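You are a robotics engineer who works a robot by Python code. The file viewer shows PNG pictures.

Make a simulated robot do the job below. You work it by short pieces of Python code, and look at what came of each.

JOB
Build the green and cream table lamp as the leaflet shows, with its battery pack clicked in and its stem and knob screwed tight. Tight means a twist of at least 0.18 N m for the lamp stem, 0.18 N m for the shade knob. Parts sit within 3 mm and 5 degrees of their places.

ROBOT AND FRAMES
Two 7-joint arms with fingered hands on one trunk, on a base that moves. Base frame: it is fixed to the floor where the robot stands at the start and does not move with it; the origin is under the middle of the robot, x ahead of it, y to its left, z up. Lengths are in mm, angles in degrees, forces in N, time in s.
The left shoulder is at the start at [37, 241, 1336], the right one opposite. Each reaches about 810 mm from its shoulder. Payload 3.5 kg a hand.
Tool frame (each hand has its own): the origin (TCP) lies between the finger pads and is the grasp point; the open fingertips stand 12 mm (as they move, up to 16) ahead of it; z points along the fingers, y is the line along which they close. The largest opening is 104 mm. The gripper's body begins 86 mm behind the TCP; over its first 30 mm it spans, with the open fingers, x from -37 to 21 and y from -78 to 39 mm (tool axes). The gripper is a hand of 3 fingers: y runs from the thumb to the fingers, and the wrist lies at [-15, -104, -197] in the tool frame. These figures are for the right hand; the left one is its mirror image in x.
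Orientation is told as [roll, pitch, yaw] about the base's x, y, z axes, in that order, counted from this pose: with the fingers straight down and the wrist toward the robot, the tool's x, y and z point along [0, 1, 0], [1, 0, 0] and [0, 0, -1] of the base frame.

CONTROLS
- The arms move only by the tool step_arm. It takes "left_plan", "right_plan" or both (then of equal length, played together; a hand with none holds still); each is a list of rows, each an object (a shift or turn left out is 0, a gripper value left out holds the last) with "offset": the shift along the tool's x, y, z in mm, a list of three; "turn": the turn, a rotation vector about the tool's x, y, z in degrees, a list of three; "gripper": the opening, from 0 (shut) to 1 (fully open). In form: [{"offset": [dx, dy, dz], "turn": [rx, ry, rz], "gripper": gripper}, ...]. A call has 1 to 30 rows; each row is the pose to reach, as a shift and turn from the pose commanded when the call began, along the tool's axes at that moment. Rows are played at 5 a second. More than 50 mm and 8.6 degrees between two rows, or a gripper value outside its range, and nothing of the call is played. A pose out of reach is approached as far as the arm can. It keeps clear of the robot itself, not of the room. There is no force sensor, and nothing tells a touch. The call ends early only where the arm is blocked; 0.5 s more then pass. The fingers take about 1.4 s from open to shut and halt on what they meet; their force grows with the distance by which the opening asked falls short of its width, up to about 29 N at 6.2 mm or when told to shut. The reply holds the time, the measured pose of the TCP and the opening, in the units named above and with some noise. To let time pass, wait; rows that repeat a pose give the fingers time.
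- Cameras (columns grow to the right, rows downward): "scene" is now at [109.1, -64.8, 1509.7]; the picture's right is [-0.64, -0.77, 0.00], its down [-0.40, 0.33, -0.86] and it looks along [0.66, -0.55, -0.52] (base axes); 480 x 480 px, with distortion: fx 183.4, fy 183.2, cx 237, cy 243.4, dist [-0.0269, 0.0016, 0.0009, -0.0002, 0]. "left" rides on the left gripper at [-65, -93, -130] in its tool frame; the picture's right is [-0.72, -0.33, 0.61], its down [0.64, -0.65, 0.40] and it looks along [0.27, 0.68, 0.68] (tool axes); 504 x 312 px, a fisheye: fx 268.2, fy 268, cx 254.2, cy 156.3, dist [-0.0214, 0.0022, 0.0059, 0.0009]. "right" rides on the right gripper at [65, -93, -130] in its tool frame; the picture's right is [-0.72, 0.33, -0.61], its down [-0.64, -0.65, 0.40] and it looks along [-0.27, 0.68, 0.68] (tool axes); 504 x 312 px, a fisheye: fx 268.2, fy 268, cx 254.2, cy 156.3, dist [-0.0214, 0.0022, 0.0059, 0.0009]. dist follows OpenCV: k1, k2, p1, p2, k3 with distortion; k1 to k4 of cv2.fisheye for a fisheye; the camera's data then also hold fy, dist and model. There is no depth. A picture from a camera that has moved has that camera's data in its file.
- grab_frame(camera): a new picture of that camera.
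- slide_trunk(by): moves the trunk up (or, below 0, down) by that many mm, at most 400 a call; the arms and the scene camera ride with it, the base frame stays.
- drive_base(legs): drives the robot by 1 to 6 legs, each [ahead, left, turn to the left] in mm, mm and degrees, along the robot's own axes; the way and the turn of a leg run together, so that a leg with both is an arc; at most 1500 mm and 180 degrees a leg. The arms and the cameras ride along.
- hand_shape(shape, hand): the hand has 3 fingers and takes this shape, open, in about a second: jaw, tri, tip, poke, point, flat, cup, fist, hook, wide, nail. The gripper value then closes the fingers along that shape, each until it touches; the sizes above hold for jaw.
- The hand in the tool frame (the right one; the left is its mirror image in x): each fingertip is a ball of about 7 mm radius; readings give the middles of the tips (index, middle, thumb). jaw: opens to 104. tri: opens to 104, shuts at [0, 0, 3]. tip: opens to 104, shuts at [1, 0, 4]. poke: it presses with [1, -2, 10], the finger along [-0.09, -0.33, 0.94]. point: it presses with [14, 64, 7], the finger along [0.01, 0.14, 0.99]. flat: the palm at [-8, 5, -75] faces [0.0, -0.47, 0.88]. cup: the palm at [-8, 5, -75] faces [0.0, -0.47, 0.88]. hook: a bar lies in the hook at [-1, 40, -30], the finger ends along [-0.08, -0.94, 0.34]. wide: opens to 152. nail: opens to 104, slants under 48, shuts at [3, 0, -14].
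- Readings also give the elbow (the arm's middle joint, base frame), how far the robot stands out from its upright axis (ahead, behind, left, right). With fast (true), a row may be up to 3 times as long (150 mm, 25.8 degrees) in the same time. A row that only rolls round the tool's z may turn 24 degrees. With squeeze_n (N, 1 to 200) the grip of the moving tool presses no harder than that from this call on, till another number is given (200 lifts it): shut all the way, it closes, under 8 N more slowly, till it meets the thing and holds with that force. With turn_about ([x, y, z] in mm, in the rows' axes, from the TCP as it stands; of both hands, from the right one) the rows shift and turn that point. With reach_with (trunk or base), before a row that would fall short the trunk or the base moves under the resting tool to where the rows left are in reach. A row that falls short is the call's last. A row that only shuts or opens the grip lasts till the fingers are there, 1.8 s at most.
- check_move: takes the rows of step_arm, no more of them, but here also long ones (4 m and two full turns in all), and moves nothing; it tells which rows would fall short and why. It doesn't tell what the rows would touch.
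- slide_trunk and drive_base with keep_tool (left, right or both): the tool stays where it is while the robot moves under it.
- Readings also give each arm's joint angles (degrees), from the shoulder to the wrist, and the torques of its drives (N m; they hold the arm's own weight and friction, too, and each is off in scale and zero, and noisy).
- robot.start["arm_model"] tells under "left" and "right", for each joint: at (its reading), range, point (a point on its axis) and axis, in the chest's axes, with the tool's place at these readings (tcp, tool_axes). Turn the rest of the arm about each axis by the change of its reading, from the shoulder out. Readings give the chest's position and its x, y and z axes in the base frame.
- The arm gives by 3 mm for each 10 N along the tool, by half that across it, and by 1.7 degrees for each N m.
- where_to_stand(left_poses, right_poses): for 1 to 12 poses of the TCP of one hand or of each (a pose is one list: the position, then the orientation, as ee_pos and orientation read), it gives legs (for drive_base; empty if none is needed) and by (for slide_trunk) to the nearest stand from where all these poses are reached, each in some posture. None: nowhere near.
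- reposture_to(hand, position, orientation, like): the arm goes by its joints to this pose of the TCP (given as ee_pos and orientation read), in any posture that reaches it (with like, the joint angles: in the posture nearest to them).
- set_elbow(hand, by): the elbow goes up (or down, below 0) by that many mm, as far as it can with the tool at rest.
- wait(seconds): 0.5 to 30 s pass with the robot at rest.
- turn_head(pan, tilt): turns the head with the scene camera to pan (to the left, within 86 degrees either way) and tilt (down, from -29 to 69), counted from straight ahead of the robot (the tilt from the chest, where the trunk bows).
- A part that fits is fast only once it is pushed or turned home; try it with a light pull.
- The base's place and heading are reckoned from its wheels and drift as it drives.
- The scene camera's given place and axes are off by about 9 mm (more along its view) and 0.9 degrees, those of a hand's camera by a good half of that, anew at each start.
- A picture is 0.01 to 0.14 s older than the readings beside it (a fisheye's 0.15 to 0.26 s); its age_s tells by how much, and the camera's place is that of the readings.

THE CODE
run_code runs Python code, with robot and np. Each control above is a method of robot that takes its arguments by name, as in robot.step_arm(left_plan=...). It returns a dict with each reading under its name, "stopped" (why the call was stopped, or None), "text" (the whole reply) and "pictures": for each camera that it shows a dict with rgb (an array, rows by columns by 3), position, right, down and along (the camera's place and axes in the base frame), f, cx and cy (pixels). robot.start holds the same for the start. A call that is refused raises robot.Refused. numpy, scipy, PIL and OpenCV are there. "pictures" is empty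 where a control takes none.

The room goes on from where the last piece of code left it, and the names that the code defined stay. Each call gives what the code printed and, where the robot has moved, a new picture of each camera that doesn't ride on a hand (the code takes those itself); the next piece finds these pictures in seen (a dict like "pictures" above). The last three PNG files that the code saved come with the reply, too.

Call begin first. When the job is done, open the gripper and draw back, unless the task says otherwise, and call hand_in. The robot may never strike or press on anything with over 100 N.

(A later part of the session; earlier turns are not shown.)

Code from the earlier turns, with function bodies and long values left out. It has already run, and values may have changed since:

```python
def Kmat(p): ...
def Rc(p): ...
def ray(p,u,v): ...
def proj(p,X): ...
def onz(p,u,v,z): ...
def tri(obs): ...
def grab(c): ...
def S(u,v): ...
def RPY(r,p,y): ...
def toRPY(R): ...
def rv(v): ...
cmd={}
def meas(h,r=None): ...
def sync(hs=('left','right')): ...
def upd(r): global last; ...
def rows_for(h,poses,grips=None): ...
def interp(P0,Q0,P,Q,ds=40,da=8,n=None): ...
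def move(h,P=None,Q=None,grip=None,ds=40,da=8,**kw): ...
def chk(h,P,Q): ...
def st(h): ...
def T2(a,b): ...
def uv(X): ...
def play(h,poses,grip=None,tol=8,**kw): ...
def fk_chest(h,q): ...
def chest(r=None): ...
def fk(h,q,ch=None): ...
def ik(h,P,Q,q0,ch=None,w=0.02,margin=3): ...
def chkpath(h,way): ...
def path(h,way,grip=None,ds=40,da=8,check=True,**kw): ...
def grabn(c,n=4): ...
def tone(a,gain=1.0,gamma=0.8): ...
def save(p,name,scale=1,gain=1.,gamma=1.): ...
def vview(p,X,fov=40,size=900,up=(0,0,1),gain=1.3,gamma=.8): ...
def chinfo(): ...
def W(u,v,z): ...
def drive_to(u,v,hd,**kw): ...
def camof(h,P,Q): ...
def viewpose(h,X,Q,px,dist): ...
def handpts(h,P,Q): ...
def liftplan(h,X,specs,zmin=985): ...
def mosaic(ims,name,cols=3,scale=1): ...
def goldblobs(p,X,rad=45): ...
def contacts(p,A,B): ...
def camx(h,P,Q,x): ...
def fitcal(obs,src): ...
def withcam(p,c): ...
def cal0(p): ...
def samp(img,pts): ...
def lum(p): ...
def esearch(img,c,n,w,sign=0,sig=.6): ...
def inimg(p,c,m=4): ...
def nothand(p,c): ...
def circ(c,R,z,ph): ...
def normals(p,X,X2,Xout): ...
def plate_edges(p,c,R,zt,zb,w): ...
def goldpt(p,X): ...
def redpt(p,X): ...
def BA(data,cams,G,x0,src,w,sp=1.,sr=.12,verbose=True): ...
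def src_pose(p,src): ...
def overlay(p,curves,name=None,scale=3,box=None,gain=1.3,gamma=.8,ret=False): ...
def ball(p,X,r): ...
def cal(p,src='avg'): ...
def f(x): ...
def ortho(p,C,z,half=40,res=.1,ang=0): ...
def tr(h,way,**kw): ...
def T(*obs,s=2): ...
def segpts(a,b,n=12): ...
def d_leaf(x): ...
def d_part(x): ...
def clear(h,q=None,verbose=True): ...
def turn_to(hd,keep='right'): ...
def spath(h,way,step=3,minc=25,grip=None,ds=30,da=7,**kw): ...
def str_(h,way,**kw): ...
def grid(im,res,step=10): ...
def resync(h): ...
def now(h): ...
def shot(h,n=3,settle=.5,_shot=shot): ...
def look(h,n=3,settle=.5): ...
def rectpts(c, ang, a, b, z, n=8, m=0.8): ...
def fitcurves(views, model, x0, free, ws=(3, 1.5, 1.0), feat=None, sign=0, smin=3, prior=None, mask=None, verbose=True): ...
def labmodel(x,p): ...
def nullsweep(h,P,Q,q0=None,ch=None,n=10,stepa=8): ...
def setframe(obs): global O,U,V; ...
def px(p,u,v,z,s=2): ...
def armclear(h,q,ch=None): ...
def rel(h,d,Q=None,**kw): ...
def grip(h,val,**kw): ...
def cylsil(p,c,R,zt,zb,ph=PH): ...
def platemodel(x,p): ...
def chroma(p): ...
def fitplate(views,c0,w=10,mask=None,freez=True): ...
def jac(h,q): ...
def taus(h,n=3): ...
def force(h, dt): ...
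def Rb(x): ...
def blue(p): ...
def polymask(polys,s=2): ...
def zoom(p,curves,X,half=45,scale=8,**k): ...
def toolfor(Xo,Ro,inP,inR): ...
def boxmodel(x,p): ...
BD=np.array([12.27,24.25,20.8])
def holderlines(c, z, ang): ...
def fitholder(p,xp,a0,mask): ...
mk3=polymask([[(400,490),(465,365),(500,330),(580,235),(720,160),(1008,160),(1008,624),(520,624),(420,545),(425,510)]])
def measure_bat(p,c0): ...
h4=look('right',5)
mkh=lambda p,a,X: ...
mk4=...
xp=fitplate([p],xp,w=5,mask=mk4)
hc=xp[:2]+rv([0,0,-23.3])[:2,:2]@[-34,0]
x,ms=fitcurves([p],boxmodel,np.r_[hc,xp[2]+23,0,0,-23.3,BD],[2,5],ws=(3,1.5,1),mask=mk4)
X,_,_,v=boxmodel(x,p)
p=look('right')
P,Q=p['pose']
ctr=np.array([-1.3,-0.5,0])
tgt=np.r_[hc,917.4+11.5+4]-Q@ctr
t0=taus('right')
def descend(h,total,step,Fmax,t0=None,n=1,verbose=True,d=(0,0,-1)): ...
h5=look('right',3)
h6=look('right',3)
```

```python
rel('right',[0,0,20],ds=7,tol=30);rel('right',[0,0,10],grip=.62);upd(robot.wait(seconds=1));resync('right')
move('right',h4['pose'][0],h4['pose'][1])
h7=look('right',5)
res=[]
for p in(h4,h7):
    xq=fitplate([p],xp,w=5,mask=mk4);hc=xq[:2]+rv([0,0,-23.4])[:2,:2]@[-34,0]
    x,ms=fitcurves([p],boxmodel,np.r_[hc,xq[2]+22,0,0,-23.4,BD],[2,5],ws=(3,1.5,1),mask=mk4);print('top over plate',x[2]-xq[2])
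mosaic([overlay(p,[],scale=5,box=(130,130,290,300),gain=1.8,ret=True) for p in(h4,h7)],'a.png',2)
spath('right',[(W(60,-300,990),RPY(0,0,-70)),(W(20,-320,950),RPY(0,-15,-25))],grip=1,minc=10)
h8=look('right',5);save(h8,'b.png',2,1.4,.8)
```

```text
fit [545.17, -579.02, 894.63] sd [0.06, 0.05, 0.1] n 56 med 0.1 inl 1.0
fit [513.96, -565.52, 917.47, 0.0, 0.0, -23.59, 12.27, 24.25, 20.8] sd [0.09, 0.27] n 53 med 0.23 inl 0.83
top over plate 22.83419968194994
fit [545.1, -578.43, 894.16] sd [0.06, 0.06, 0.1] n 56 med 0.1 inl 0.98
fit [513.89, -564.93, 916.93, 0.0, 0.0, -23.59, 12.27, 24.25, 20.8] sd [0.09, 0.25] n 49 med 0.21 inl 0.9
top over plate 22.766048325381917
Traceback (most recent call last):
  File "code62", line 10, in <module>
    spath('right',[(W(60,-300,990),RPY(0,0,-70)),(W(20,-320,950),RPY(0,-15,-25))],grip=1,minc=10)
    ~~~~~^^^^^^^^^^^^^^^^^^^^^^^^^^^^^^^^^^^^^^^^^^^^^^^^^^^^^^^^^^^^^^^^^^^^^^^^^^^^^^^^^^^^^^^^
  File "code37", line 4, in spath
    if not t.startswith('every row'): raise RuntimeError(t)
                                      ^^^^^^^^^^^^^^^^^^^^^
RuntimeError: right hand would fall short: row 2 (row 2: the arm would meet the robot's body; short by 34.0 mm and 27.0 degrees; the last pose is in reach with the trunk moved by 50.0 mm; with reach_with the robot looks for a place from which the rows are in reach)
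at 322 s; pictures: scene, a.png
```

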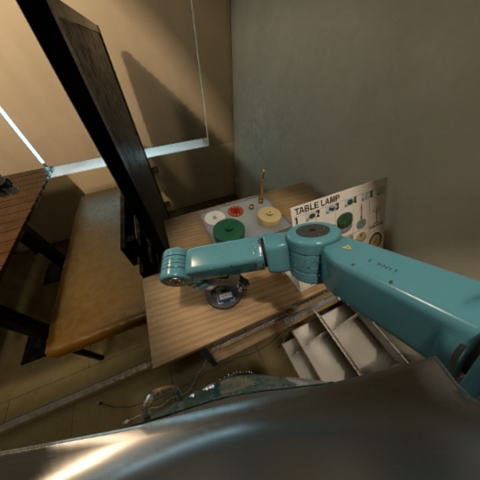

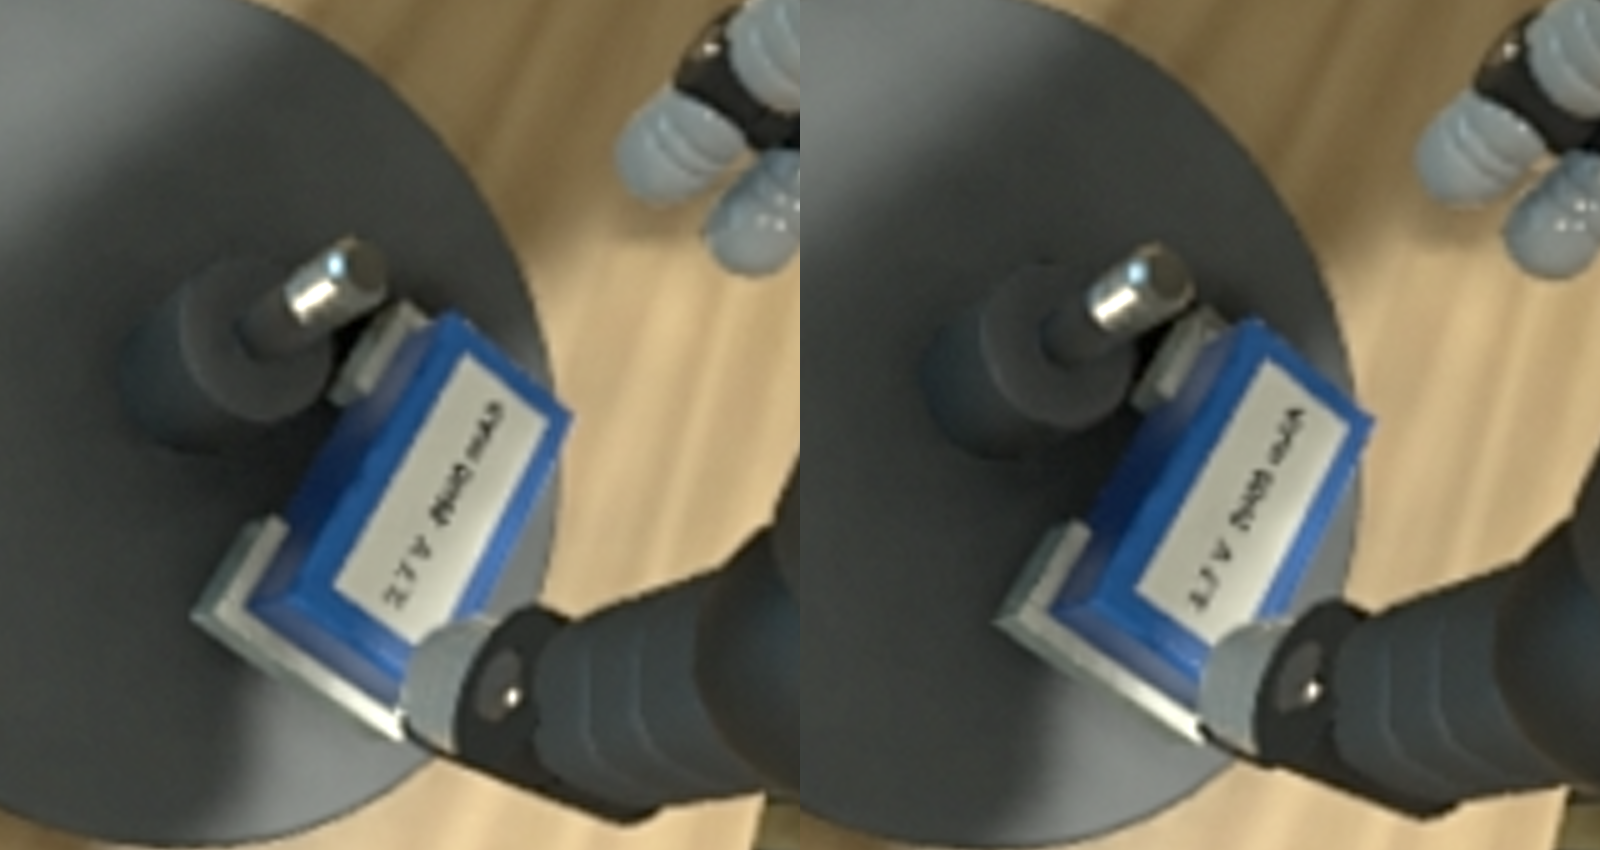

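```python
p=look('right');P,Q=p['pose'];Q2=RPY(0,0,-113.4)
tgt=np.r_[hc,917.3]-Q2@[-2,-1.5,0]
move('right',np.r_[tgt[:2]+(cmd['right'][0]-P)[:2],cmd['right'][0][2]],Q2@Q.T@cmd['right'][1]);rel('right',[0,0,tgt[2]-P[2]],ds=8)
t00=taus('right');grip('right',0,squeeze_n=12);t0=taus('right');print('after grip',force('right',t0-t00))
k0=look('right')
for k in range(6):
    rel('right',[0,0,1],tol=30);t=taus('right',1);F=force('right',t-t00);print(k+1,now('right')[0],F)
    if F[2]<-4.5: break
k1=look('right')
mosaic([overlay(p,[],scale=4,box=(60,110,300,312),gain=1.8,ret=True) for p in(k0,k1)],'a.png',2)
for p in(k0,k1): fitplate([p],xp,w=5,mask=mk3)
```

```text
right opening 43.4 [[6.0, 28.3, 3.4], [-11.1, 29.3, 4.0], [0.3, -30.7, 3.2]]
after grip [-1.4 -2.  -0.9]
1 [ 514.8 -567.5  917.4] [-1.9 -1.7 -5.5]
fit [544.49, -578.77, 895.03] sd [0.06, 0.07, 0.11] n 48 med 0.13 inl 0.98
fit [544.53, -578.45, 894.96] sd [0.06, 0.05, 0.1] n 48 med 0.1 inl 1.0
at 332 s; pictures: scene, a.png
```

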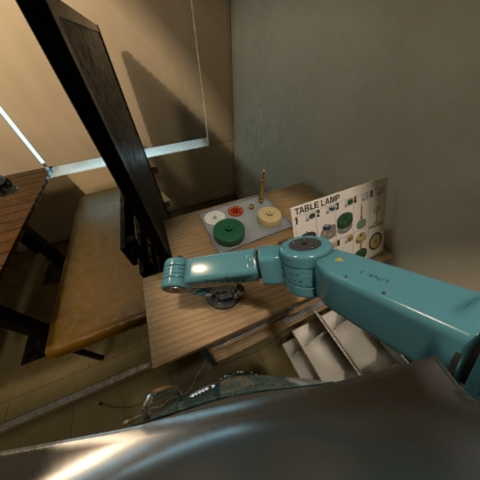

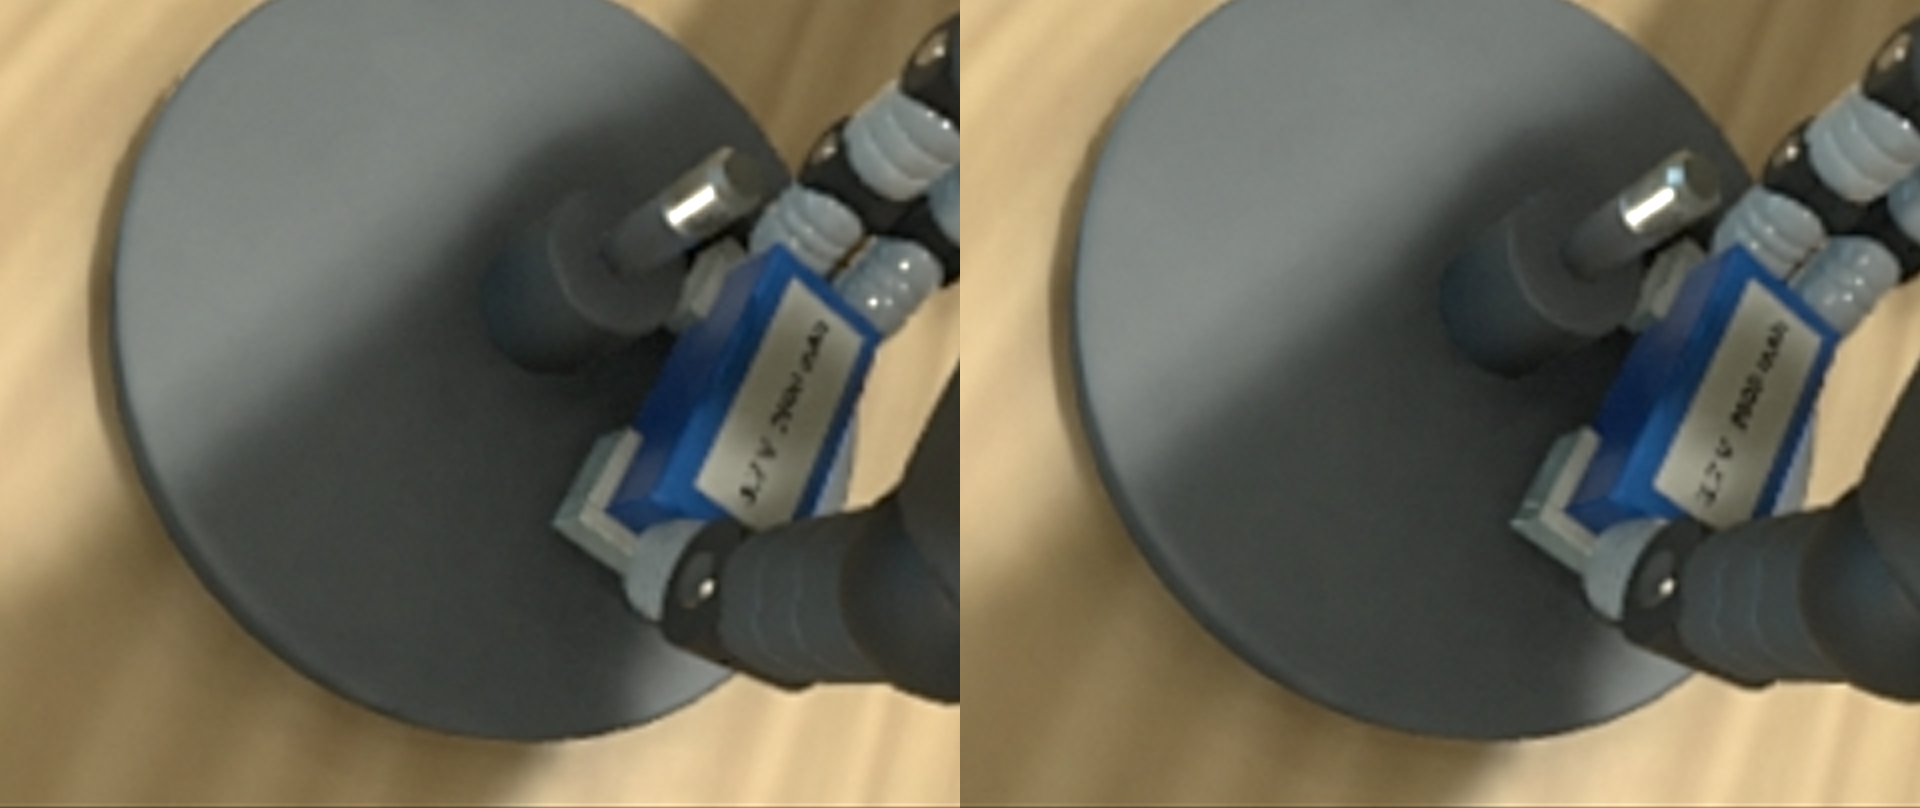

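```python
for k in range(3):
    rel('right',[0,0,1],tol=30);t=taus('right',1);F=force('right',t-t00);print(k+2,now('right')[0],F)
    if F[2]<-9: break
k2=look('right')
mosaic([overlay(p,[],scale=4,box=(60,110,300,312),gain=1.8,ret=True) for p in(k0,k2)],'a.png',2)
for p in(k0,k2): fitplate([p],xp,w=5,mask=mk3)
```

```text
2 [ 515.8 -567.1  919.1] [-1.  -0.1 -1. ]
3 [ 515.8 -567.5  920. ] [-0.8 -0.1 -0.9]
4 [ 515.5 -567.2  920.9] [-0.6  0.2 -0.6]
fit [544.49, -578.77, 895.03] sd [0.06, 0.07, 0.11] n 48 med 0.13 inl 0.98
fit [545.02, -578.21, 894.92] sd [0.06, 0.06, 0.11] n 48 med 0.11 inl 0.98
at 335 s; pictures: scene, a.png
```

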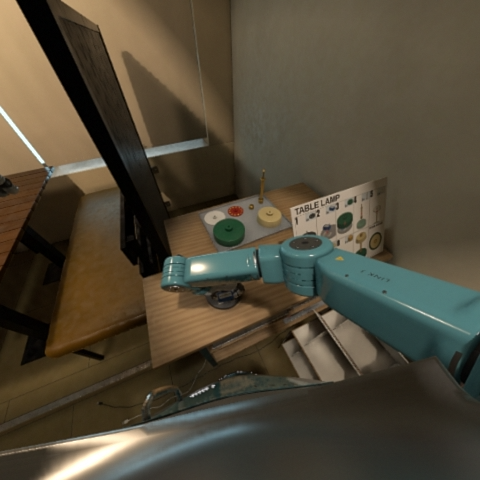

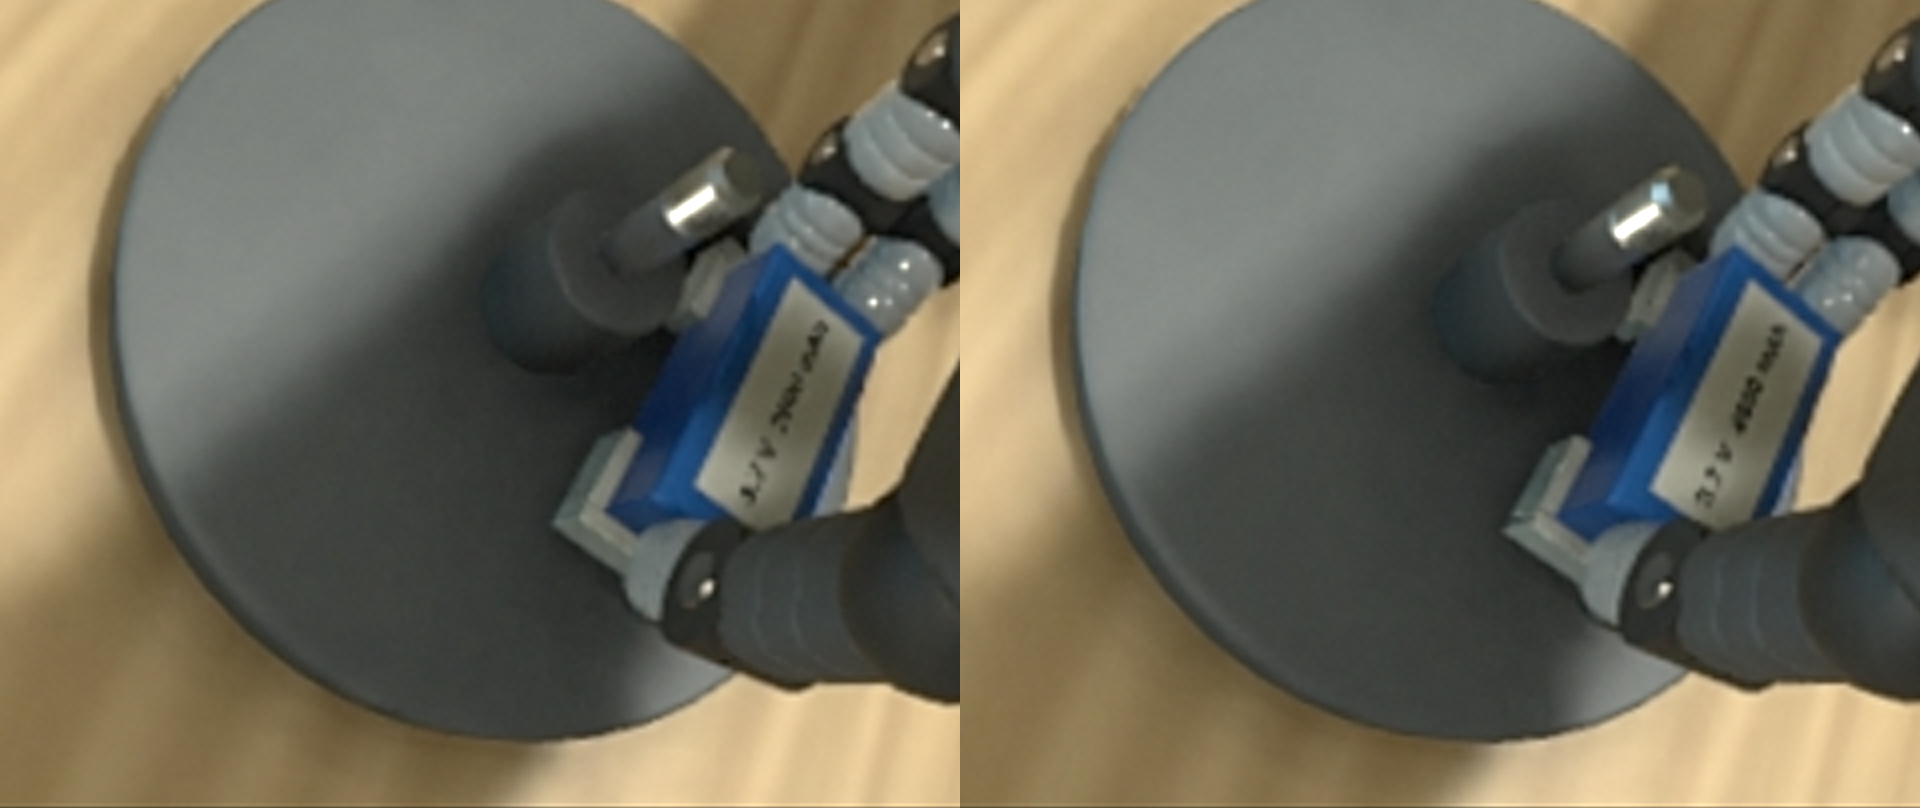

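```python
grip('right',0,squeeze_n=20)
t0=taus('right')
descend('right',9,.5,11,t0)
k3=look('right')
mosaic([overlay(p,[],scale=4,box=(60,110,300,312),gain=1.8,ret=True) for p in(k0,k3)],'a.png',2)
```

```text
right opening 41.8 [[6.0, 28.3, 3.4], [-11.2, 28.0, 3.9], [0.9, -30.8, 4.0]]
moved 0.5 cmdz 920.2 pos [ 515.5 -567.2  920.9] F [ 0.  -0.1 -0.1] t7 0.01
moved 1.0 cmdz 919.7 pos [ 515.2 -567.5  919.7] F [ 0.4 -0.3  0.2] t7 -0.02
moved 1.5 cmdz 919.2 pos [ 515.2 -566.9  918.7] F [ 0.6 -0.4 -0.1] t7 -0.04
moved 2.0 cmdz 918.7 pos [ 514.3 -568.5  917.6] F [ 1.3 -0.1  0.1] t7 -0.06
moved 2.5 cmdz 918.2 pos [ 514.3 -568.5  917.6] F [ 1.2 -0.3  0. ] t7 -0.07
moved 3.0 cmdz 917.7 pos [ 515.3 -567.   917.6] F [ 1.1 -0.4  0.2] t7 -0.06
moved 3.5 cmdz 917.2 pos [ 515.3 -567.1  917.7] F [ 1.1 -0.4  0.2] t7 -0.05
moved 4.0 cmdz 916.7 pos [ 516.  -567.3  917.4] F [-0.4 -0.   2. ] t7 -0.03
moved 4.5 cmdz 916.2 pos [ 515.6 -566.8  917. ] F [ 0.2 -0.4  3.1] t7 -0.06
moved 5.0 cmdz 915.7 pos [ 515.9 -568.1  916.3] F [ 0.1 -1.   5. ] t7 -0.04
moved 5.5 cmdz 915.2 pos [ 515.9 -568.1  916.3] F [ 0.1 -0.8  5.2] t7 -0.05
moved 6.0 cmdz 914.7 pos [ 515.9 -568.1  916.3] F [ 0.2 -0.7  5.8] t7 -0.05
moved 6.5 cmdz 914.2 pos [ 515.9 -568.1  916.3] F [ 0.1 -0.6  5.8] t7 -0.05
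moved 7.0 cmdz 913.7 pos [ 515.9 -567.8  916.3] F [-0.2 -1.   7.9] t7 -0.05
moved 7.5 cmdz 913.2 pos [ 515.9 -567.8  916.3] F [-0.2 -0.8  8. ] t7 -0.05
moved 8.0 cmdz 912.7 pos [ 515.5 -568.   915.8] F [-0.5 -0.9 10.4] t7 -0.06
moved 8.5 cmdz 912.2 pos [ 515.6 -568.   915.8] F [-0.5 -0.9 10.4] t7 -0.06
moved 9.0 cmdz 911.7 pos [ 515.3 -568.3  916.4] F [-0.8 -0.9 12.7] t7 -0.08
at 354 s; pictures: scene, a.png
```

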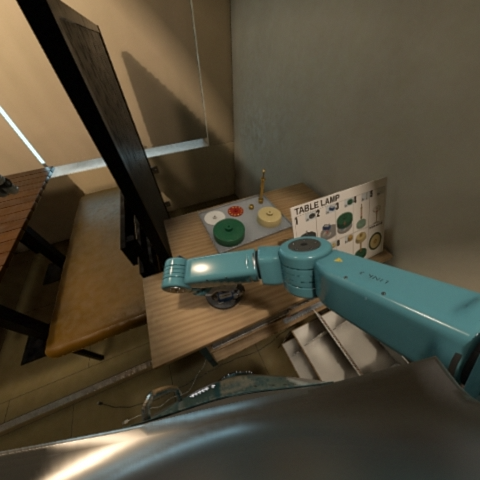

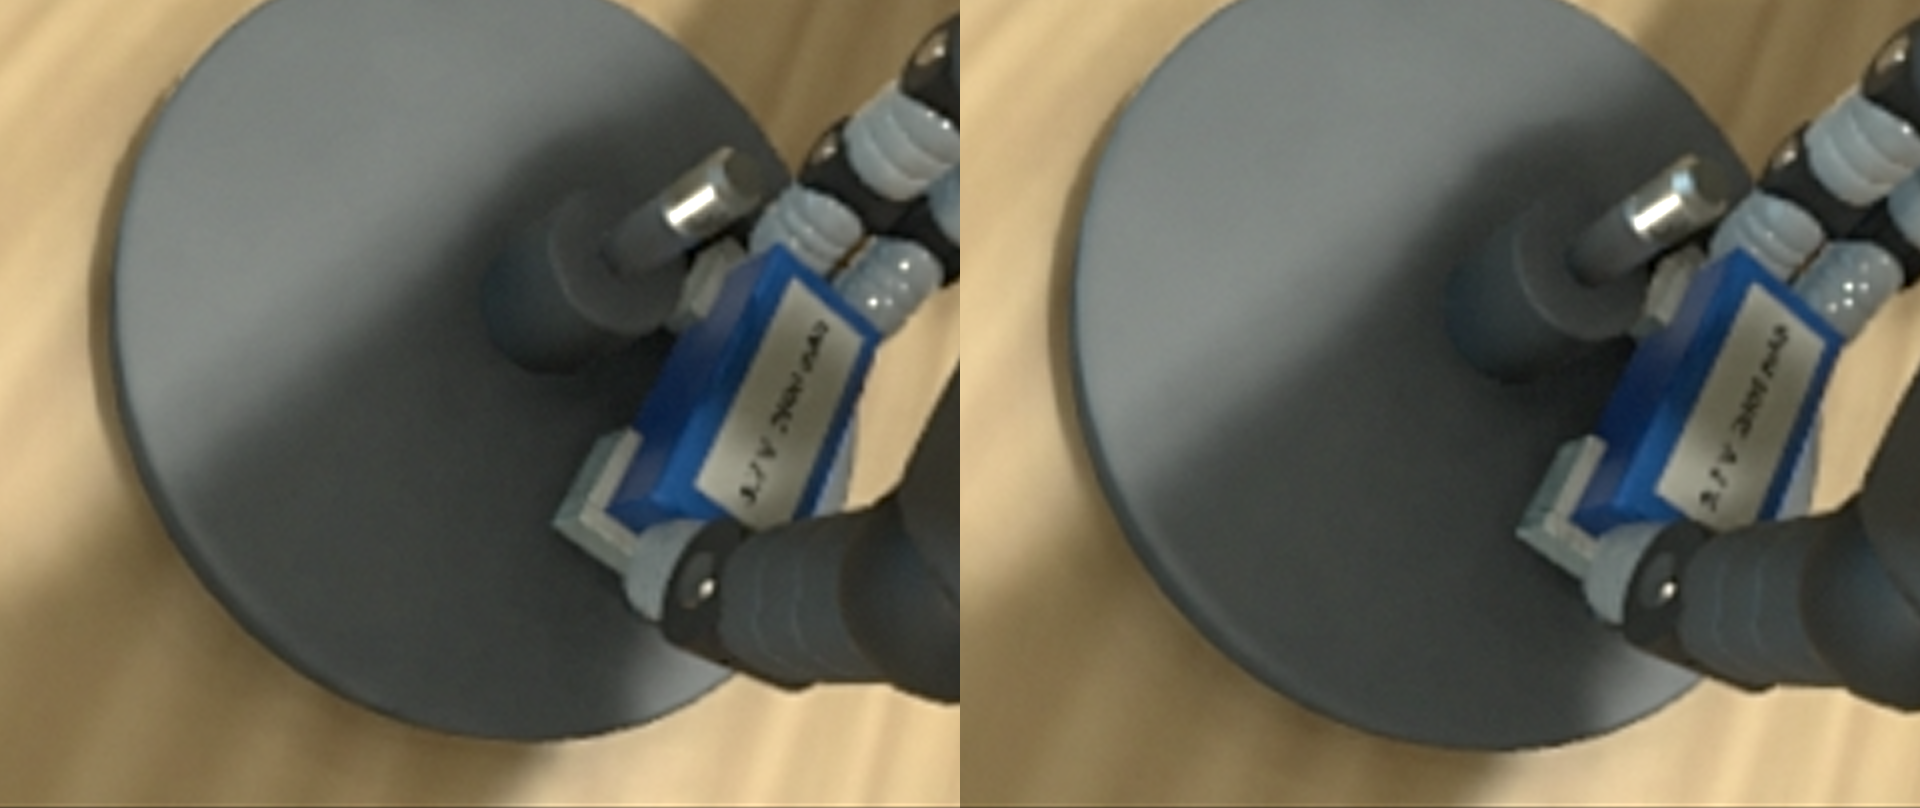

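```python
rel('right',[0,0,3.5],tol=30)
for k in range(10):
    t=taus('right',2);F=force('right',t-t0);print(cmd['right'][0][2].round(1),now('right')[0],F)
    if F[2]<-2.6: break
    rel('right',[0,0,.5],tol=30)
k4=look('right')
mosaic([overlay(p,[],scale=4,box=(60,110,300,312),gain=1.8,ret=True) for p in(k3,k4)],'a.png',2)
```

```text
915.2 [ 515.4 -568.6  916.5] [ 0.3 -0.6  6. ]
915.7 [ 516.  -567.8  916.2] [ 0.6 -0.5  3.8]
916.2 [ 516.  -567.7  917. ] [ 0.6 -0.6  3.8]
916.7 [ 516.1 -567.8  917.1] [ 0.7 -0.3  3.9]
917.2 [ 516.  -567.5  917.3] [ 0.8 -0.   1.8]
917.7 [ 516.  -567.5  917.3] [ 0.7 -0.2  1.7]
918.2 [ 515.9 -567.4  917.6] [-0.6 -1.5 -0.7]
918.7 [ 516.  -567.4  917.6] [-0.6 -1.6 -0.6]
919.2 [ 515.9 -567.   918.7] [ 0.3 -0.7 -0.2]
919.7 [ 516.3 -567.5  919.2] [-0.9 -2.4 -1.2]
at 368 s; pictures: scene, a.png
```

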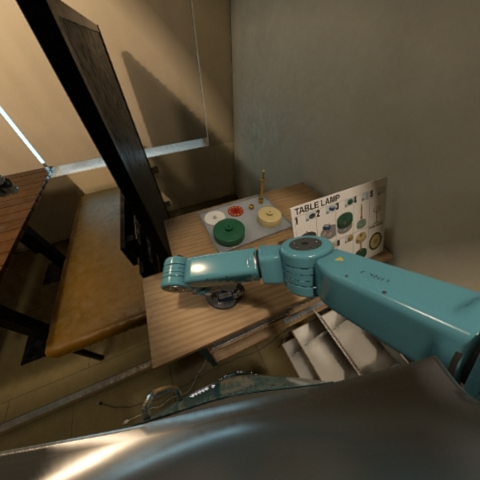

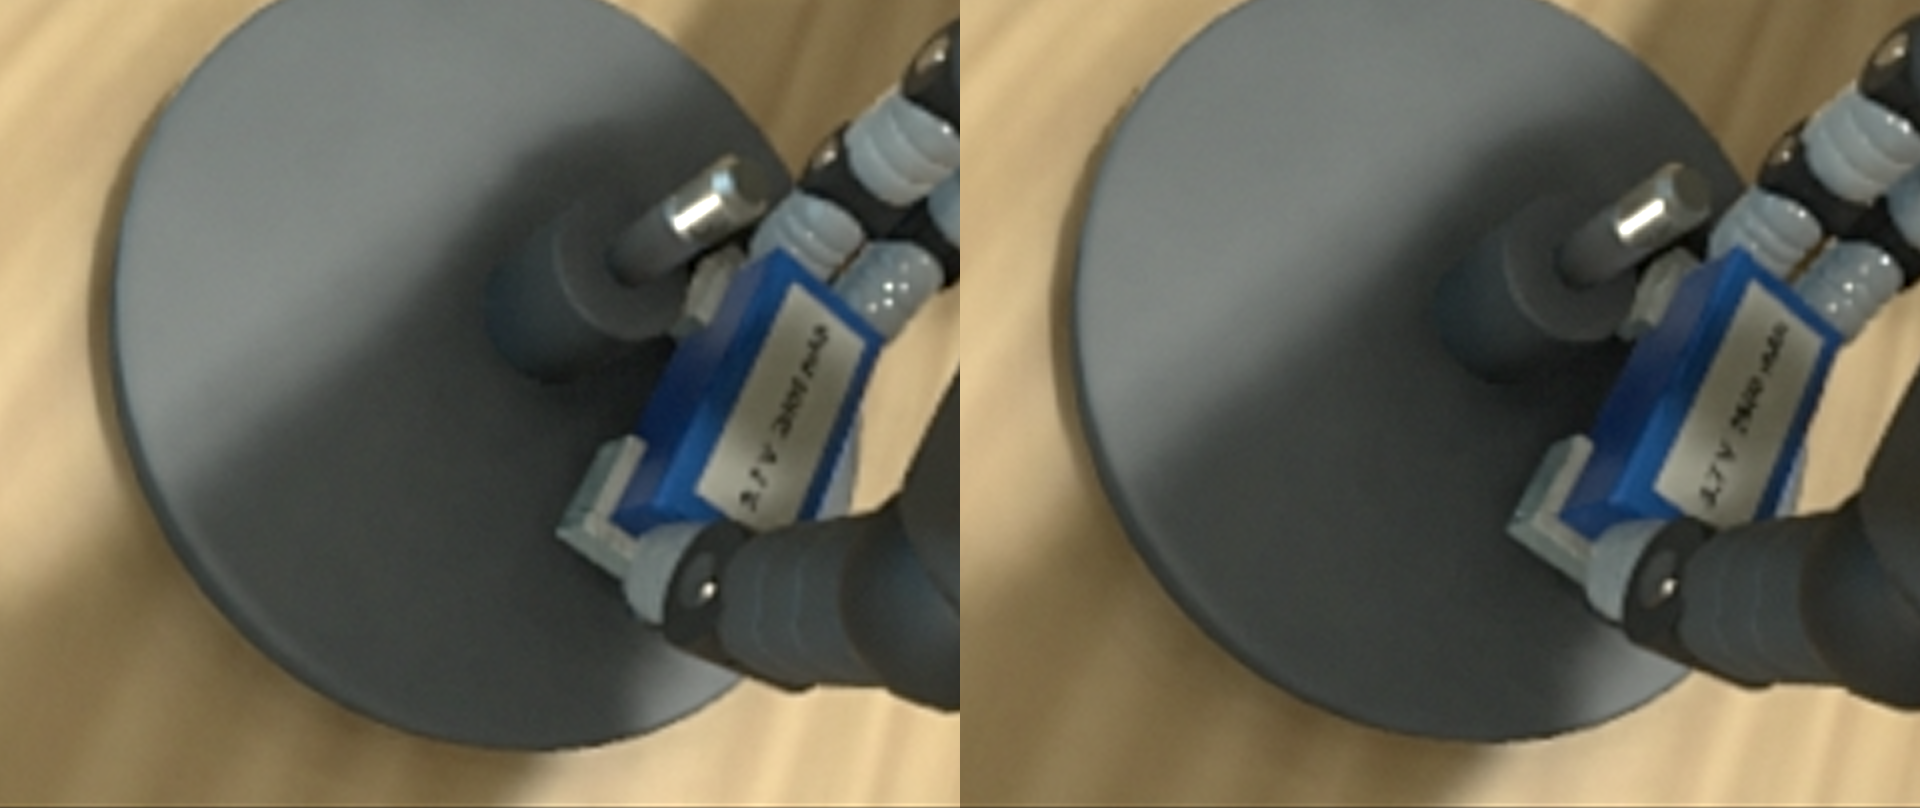

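```python
def relz(p,c0,mask=mk3):
    x=fitplate([p],c0,w=5,mask=mask);return p['pose'][0]-x
t0=taus('right');descend('right',6,.7,2.5,t0,verbose=False);ka=look('right',5);print('holder',force('right',ka['tau']-t0),relz(ka,xp))
Ph0=cmd['right'][0].copy()
rel('right',[0,0,12],ds=4);rel('right',[0,0,50],ds=20)
e1=rv([0,0,-23.4])[:,0]
print(chkpath('right',[(cmd['right'][0]+68*e1,cmd['right'][1]),(cmd['right'][0]+68*e1-[0,0,66],cmd['right'][1])]))
```

```text
fit [545.69, -578.13, 894.59] sd [0.05, 0.06, 0.1] n 48 med 0.09 inl 0.96
holder [-0.3  0.4  3.8] [-30.6  10.1  22. ]
every row is in reach
at 379 s; pictures: scene
```

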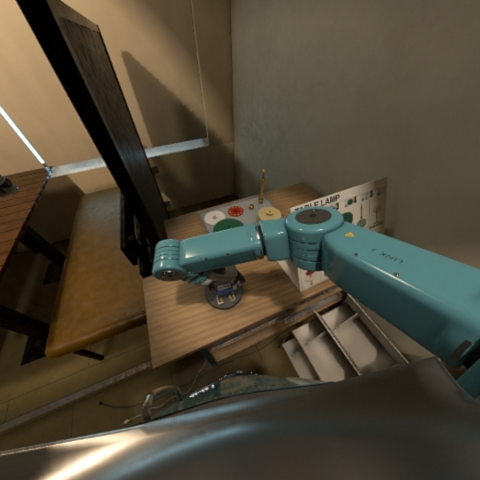

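```python
rel('right',70*e1,ds=20);clear('right');rel('right',[0,0,-55],ds=15)
t0=taus('right');descend('right',14,.7,2.5,t0);kb=look('right',5)
save(kb,'a.png',2,1.5,.8)
print('plate',force('right',kb['tau']-t0),relz(kb,xp))
```

```text
right clear leaf arm/hand 174 132  partition arm/hand 84 64 tcp [ 177.3 -278.5  978.1] elbow [  -1.1 -376.  1247.7] shoulder [-285.6 -407.  1347.2]
moved 0.7 cmdz 921.6 pos [ 579.3 -596.   921.1] F [0.1 0.1 0.3] t7 0.00
moved 1.4 cmdz 920.9 pos [ 579.3 -596.4  921. ] F [ 0.1 -0.1 -0.1] t7 0.00
moved 2.1 cmdz 920.2 pos [ 580.  -596.5  920.5] F [-0.  -0.2 -0.1] t7 -0.01
moved 2.8 cmdz 919.5 pos [ 579.5 -596.7  920.4] F [ 0.  -0.3 -0.2] t7 -0.01
moved 3.5 cmdz 918.8 pos [ 579.3 -597.4  919.3] F [ 0.  -0.2 -0.1] t7 -0.02
moved 4.2 cmdz 918.1 pos [ 580.1 -597.1  918.5] F [-0.  -0.1 -0.1] t7 -0.01
moved 4.9 cmdz 917.4 pos [ 579.3 -596.5  916.4] F [-0.1 -0.3 -0.4] t7 -0.01
moved 5.6 cmdz 916.7 pos [ 579.7 -596.8  916.8] F [ 0.  -0.2  0.1] t7 -0.01
moved 6.3 cmdz 916.0 pos [ 579.8 -597.   916.1] F [ 0.1 -0.6  2. ] t7 -0.03
moved 7.0 cmdz 915.3 pos [ 579.8 -597.   916.1] F [ 0.1 -0.6  2.3] t7 -0.03
moved 7.7 cmdz 914.6 pos [ 579.9 -596.9  916.2] F [-0.2 -0.7  5.4] t7 -0.05
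fit [544.75, -578.6, 894.61] sd [0.26, 0.24, 0.73] n 23 med 0.07 inl 0.96
plate [-0.2 -0.8  5.3] [ 35.3 -17.8  21.6]
at 393 s; pictures: scene, a.png
```

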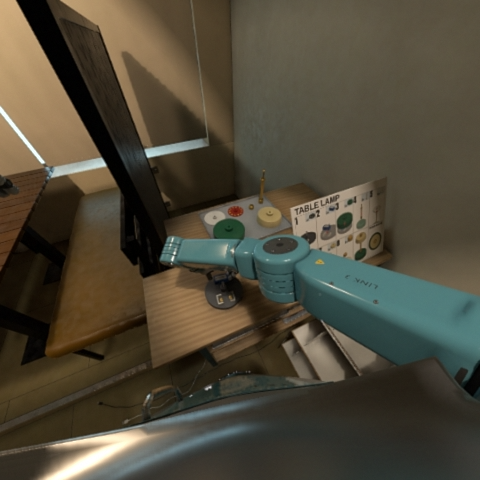

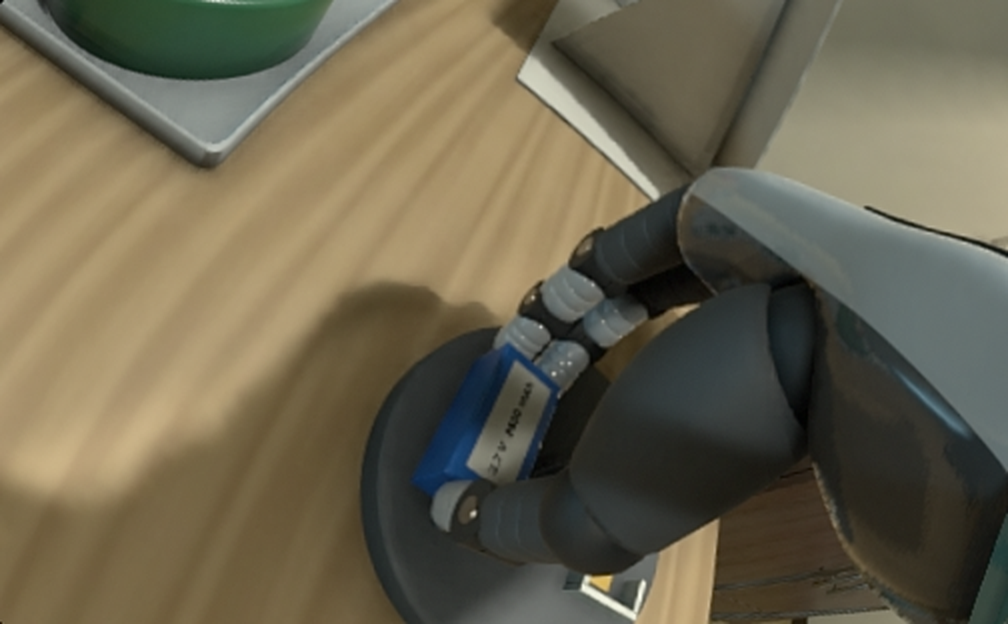

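```python
rel('right',[0,0,8],ds=4);rel('right',[0,0,55],ds=20)
move('right',np.r_[Ph0[:2],cmd['right'][0][2]],ds=20);move('right',Ph0+[0,0,15],ds=15)
p=look('right',4);d=relz(p,xp)-[-30.6,10.1,22];print(d)
rel('right',[-d[0],-d[1],-2])
t0=taus('right');descend('right',17,1.5,3,t0);p=look('right',4);print(relz(p,xp))
overlay(p,[],'a.png',4,(60,110,300,312),gain=1.8)
```

```text
fit [544.98, -578.23, 894.24] sd [0.06, 0.05, 0.1] n 50 med 0.12 inl 0.98
[ 1.1 -0.8 14.2]
moved 1.5 cmdz 926.8 pos [ 514.6 -567.5  926.1] F [ 0.  -0.   0.1] t7 -0.00
moved 3.0 cmdz 925.3 pos [ 515.1 -568.1  924.5] F [-0.2 -0.3  1.6] t7 -0.02
moved 4.5 cmdz 923.8 pos [ 515.5 -568.6  923.3] F [-2.  -2.3  0.4] t7 -0.01
moved 6.0 cmdz 922.3 pos [ 514.9 -568.2  922.4] F [-0.4 -1.7  0.8] t7 -0.06
moved 7.5 cmdz 920.8 pos [ 515.4 -568.5  921.4] F [-1.2 -2.6  0.3] t7 -0.01
moved 9.0 cmdz 919.3 pos [ 514.8 -568.1  920.6] F [-0.2 -1.7  1.1] t7 -0.03
moved 10.5 cmdz 917.8 pos [ 514.2 -568.2  918.6] F [-0.1 -0.8  0.4] t7 -0.01
moved 12.0 cmdz 916.3 pos [ 515.1 -568.   917.6] F [-1.5 -2.5  2.5] t7 -0.00
moved 13.5 cmdz 914.8 pos [ 515.1 -568.3  917.6] F [-1.2 -1.7  5.5] t7 -0.02
fit [545.31, -578.77, 895.61] sd [0.06, 0.06, 0.1] n 48 med 0.11 inl 0.98
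[-30.6  11.   22.1]
at 410 s; pictures: scene, a.png
```

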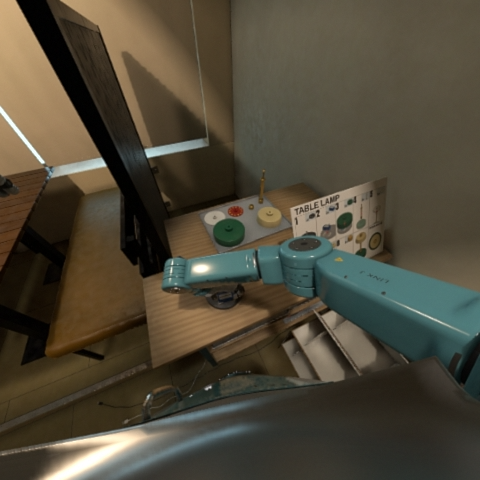

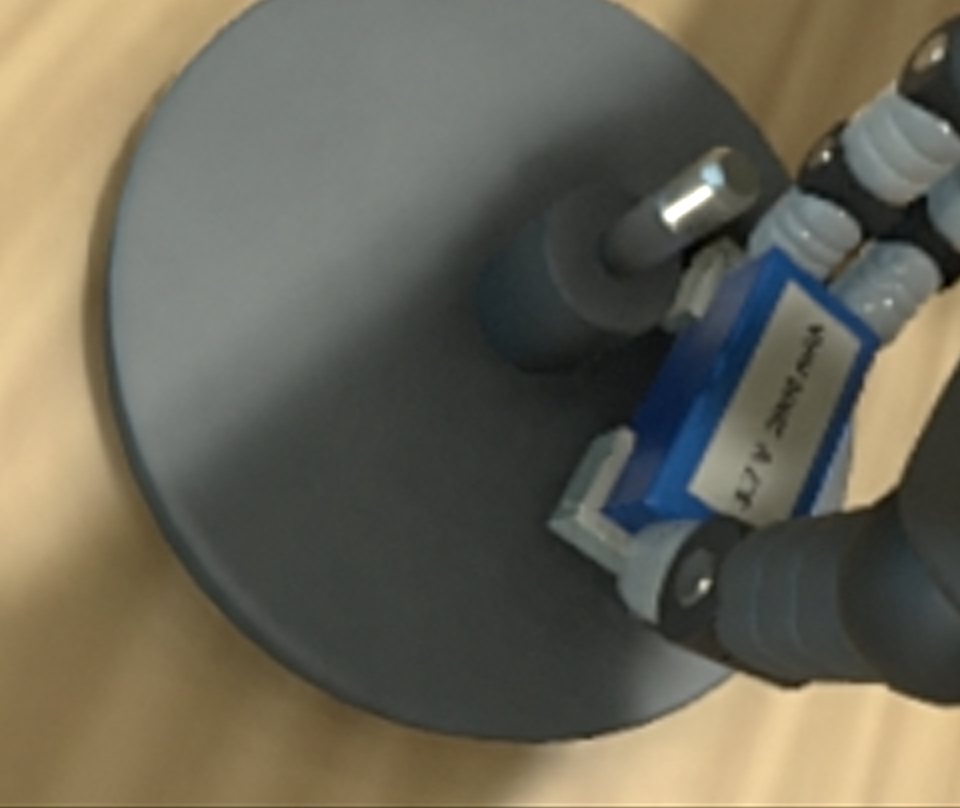

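```python
rel('right',[0,0,2.3]);Pseat=cmd['right'][0].copy();Qseat=cmd['right'][1].copy()
grip('right',.6);rel('right',[0,0,22],ds=8)
def press_bat(F=36):
    grip('right',.08);rel('right',[0,0,-5]);t0=taus('right');d,Fo=descend('right',26,2,F,t0);robot.wait(seconds=1);rel('right',[0,0,d+5],ds=5,tol=30)
press_bat()
grip('right',.6);move('right',Pseat+[0,0,1],Qseat,ds=6)
t00=taus('right');grip('right',0,squeeze_n=12);t=taus('right');print('after grip',force('right',t-t00))
k0=look('right');print(relz(k0,xp))
```

```text
right opening 63.5 [[6.0, 39.3, 3.9], [-10.5, 38.4, 3.8], [1.5, -40.7, 3.0]]
right opening 10.6 [[6.1, 10.7, 3.9], [-11.0, 10.5, 3.4], [-0.4, -11.9, 3.1]]
moved 2.0 cmdz 932.1 pos [ 513.8 -568.   932.9] F [-0.  -0.1 -0.1] t7 0.02
moved 4.0 cmdz 930.1 pos [ 514.4 -568.4  930.5] F [ 0.  -0.1  0. ] t7 0.01
moved 6.0 cmdz 928.1 pos [ 514.8 -568.   928.5] F [-0.1 -0.5  1.1] t7 -0.06
moved 8.0 cmdz 926.1 pos [ 514.7 -568.   929.5] F [-0.  -0.   8.1] t7 -0.10
moved 10.0 cmdz 924.1 pos [ 515.7 -568.4  930.7] F [-0.7 -0.4 14.3] t7 -0.16
moved 12.0 cmdz 922.1 pos [ 515.7 -568.1  930. ] F [-1.7 -0.8 17.6] t7 -0.16
moved 14.0 cmdz 920.1 pos [ 516.4 -566.4  929.1] F [-0.   1.6 19.6] t7 -0.18
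moved 16.0 cmdz 918.1 pos [ 515.6 -565.7  929.7] F [-1.2  0.3 24.9] t7 -0.18
moved 18.0 cmdz 916.1 pos [ 515.5 -565.2  929.6] F [-2.1  0.9 31. ] t7 -0.17
moved 20.0 cmdz 914.1 pos [ 515.4 -566.2  930. ] F [-5.  -0.3 37.2] t7 -0.30
right opening 62.8 [[5.9, 37.6, 3.9], [-10.9, 38.7, 3.8], [0.1, -39.0, 3.0]]
right opening 44.7 [[6.8, 26.7, 4.1], [-10.7, 27.0, 4.0], [-0.4, -33.9, 2.9]]
after grip [-1.3 -2.1  0.1]
fit [545.05, -578.69, 895.32] sd [0.06, 0.07, 0.12] n 47 med 0.14 inl 1.0
[-31.1   9.9  23.3]
at 436 s; pictures: scene
```

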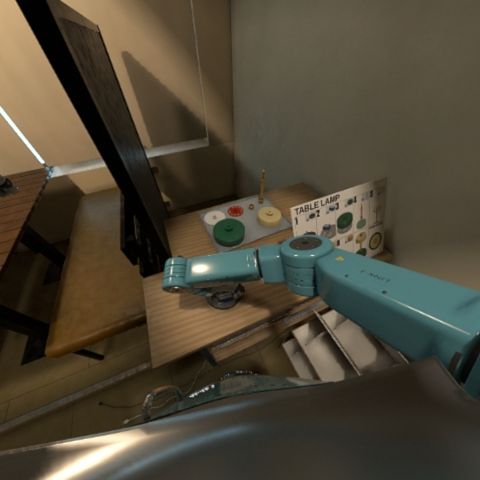

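```python
for k in range(8):
    rel('right',[0,0,.4],tol=30);t=taus('right',2);F=force('right',t-t00);print(cmd['right'][0][2].round(1),now('right')[0],F,np.round(t-t00,2).tolist())
    if F[2]<-2.5: break
k1=look('right');print(relz(k1,xp))
mosaic([overlay(p,[],scale=4,box=(60,110,300,312),gain=1.8,ret=True) for p in(k0,k1)],'a.png',2)
```

```text
918.5 [ 513.9 -569.2  918.6] [-1.2 -2.2 -0.1] [-0.02, -1.38, 0.49, 0.5, 0.06, 0.48, -0.0]
918.9 [ 513.9 -569.2  918.6] [-1.6 -2.3 -2. ] [0.69, -1.69, 0.84, 0.68, -0.08, 0.37, 0.02]
919.3 [ 513.9 -569.5  918.8] [-0.4 -3.1 -2.3] [0.28, -1.94, 0.89, 0.97, 0.24, 0.3, -0.02]
919.7 [ 514.1 -569.3  919. ] [-1.4 -2.6 -2.3] [0.76, -1.86, 0.85, 0.77, -0.02, 0.35, -0.02]
920.1 [ 514.1 -569.3  919. ] [-1.4 -2.6 -2.2] [0.75, -1.76, 0.88, 0.8, -0.02, 0.37, -0.03]
920.5 [ 514.2 -569.   918.3] [-0.1 -3.2 -4.4] [0.88, -2.26, 1.08, 1.2, 0.2, 0.08, -0.02]
fit [545.18, -578.79, 894.59] sd [0.06, 0.06, 0.1] n 46 med 0.1 inl 0.98
[-31.1  10.1  23.7]
at 445 s; pictures: scene, a.png
```

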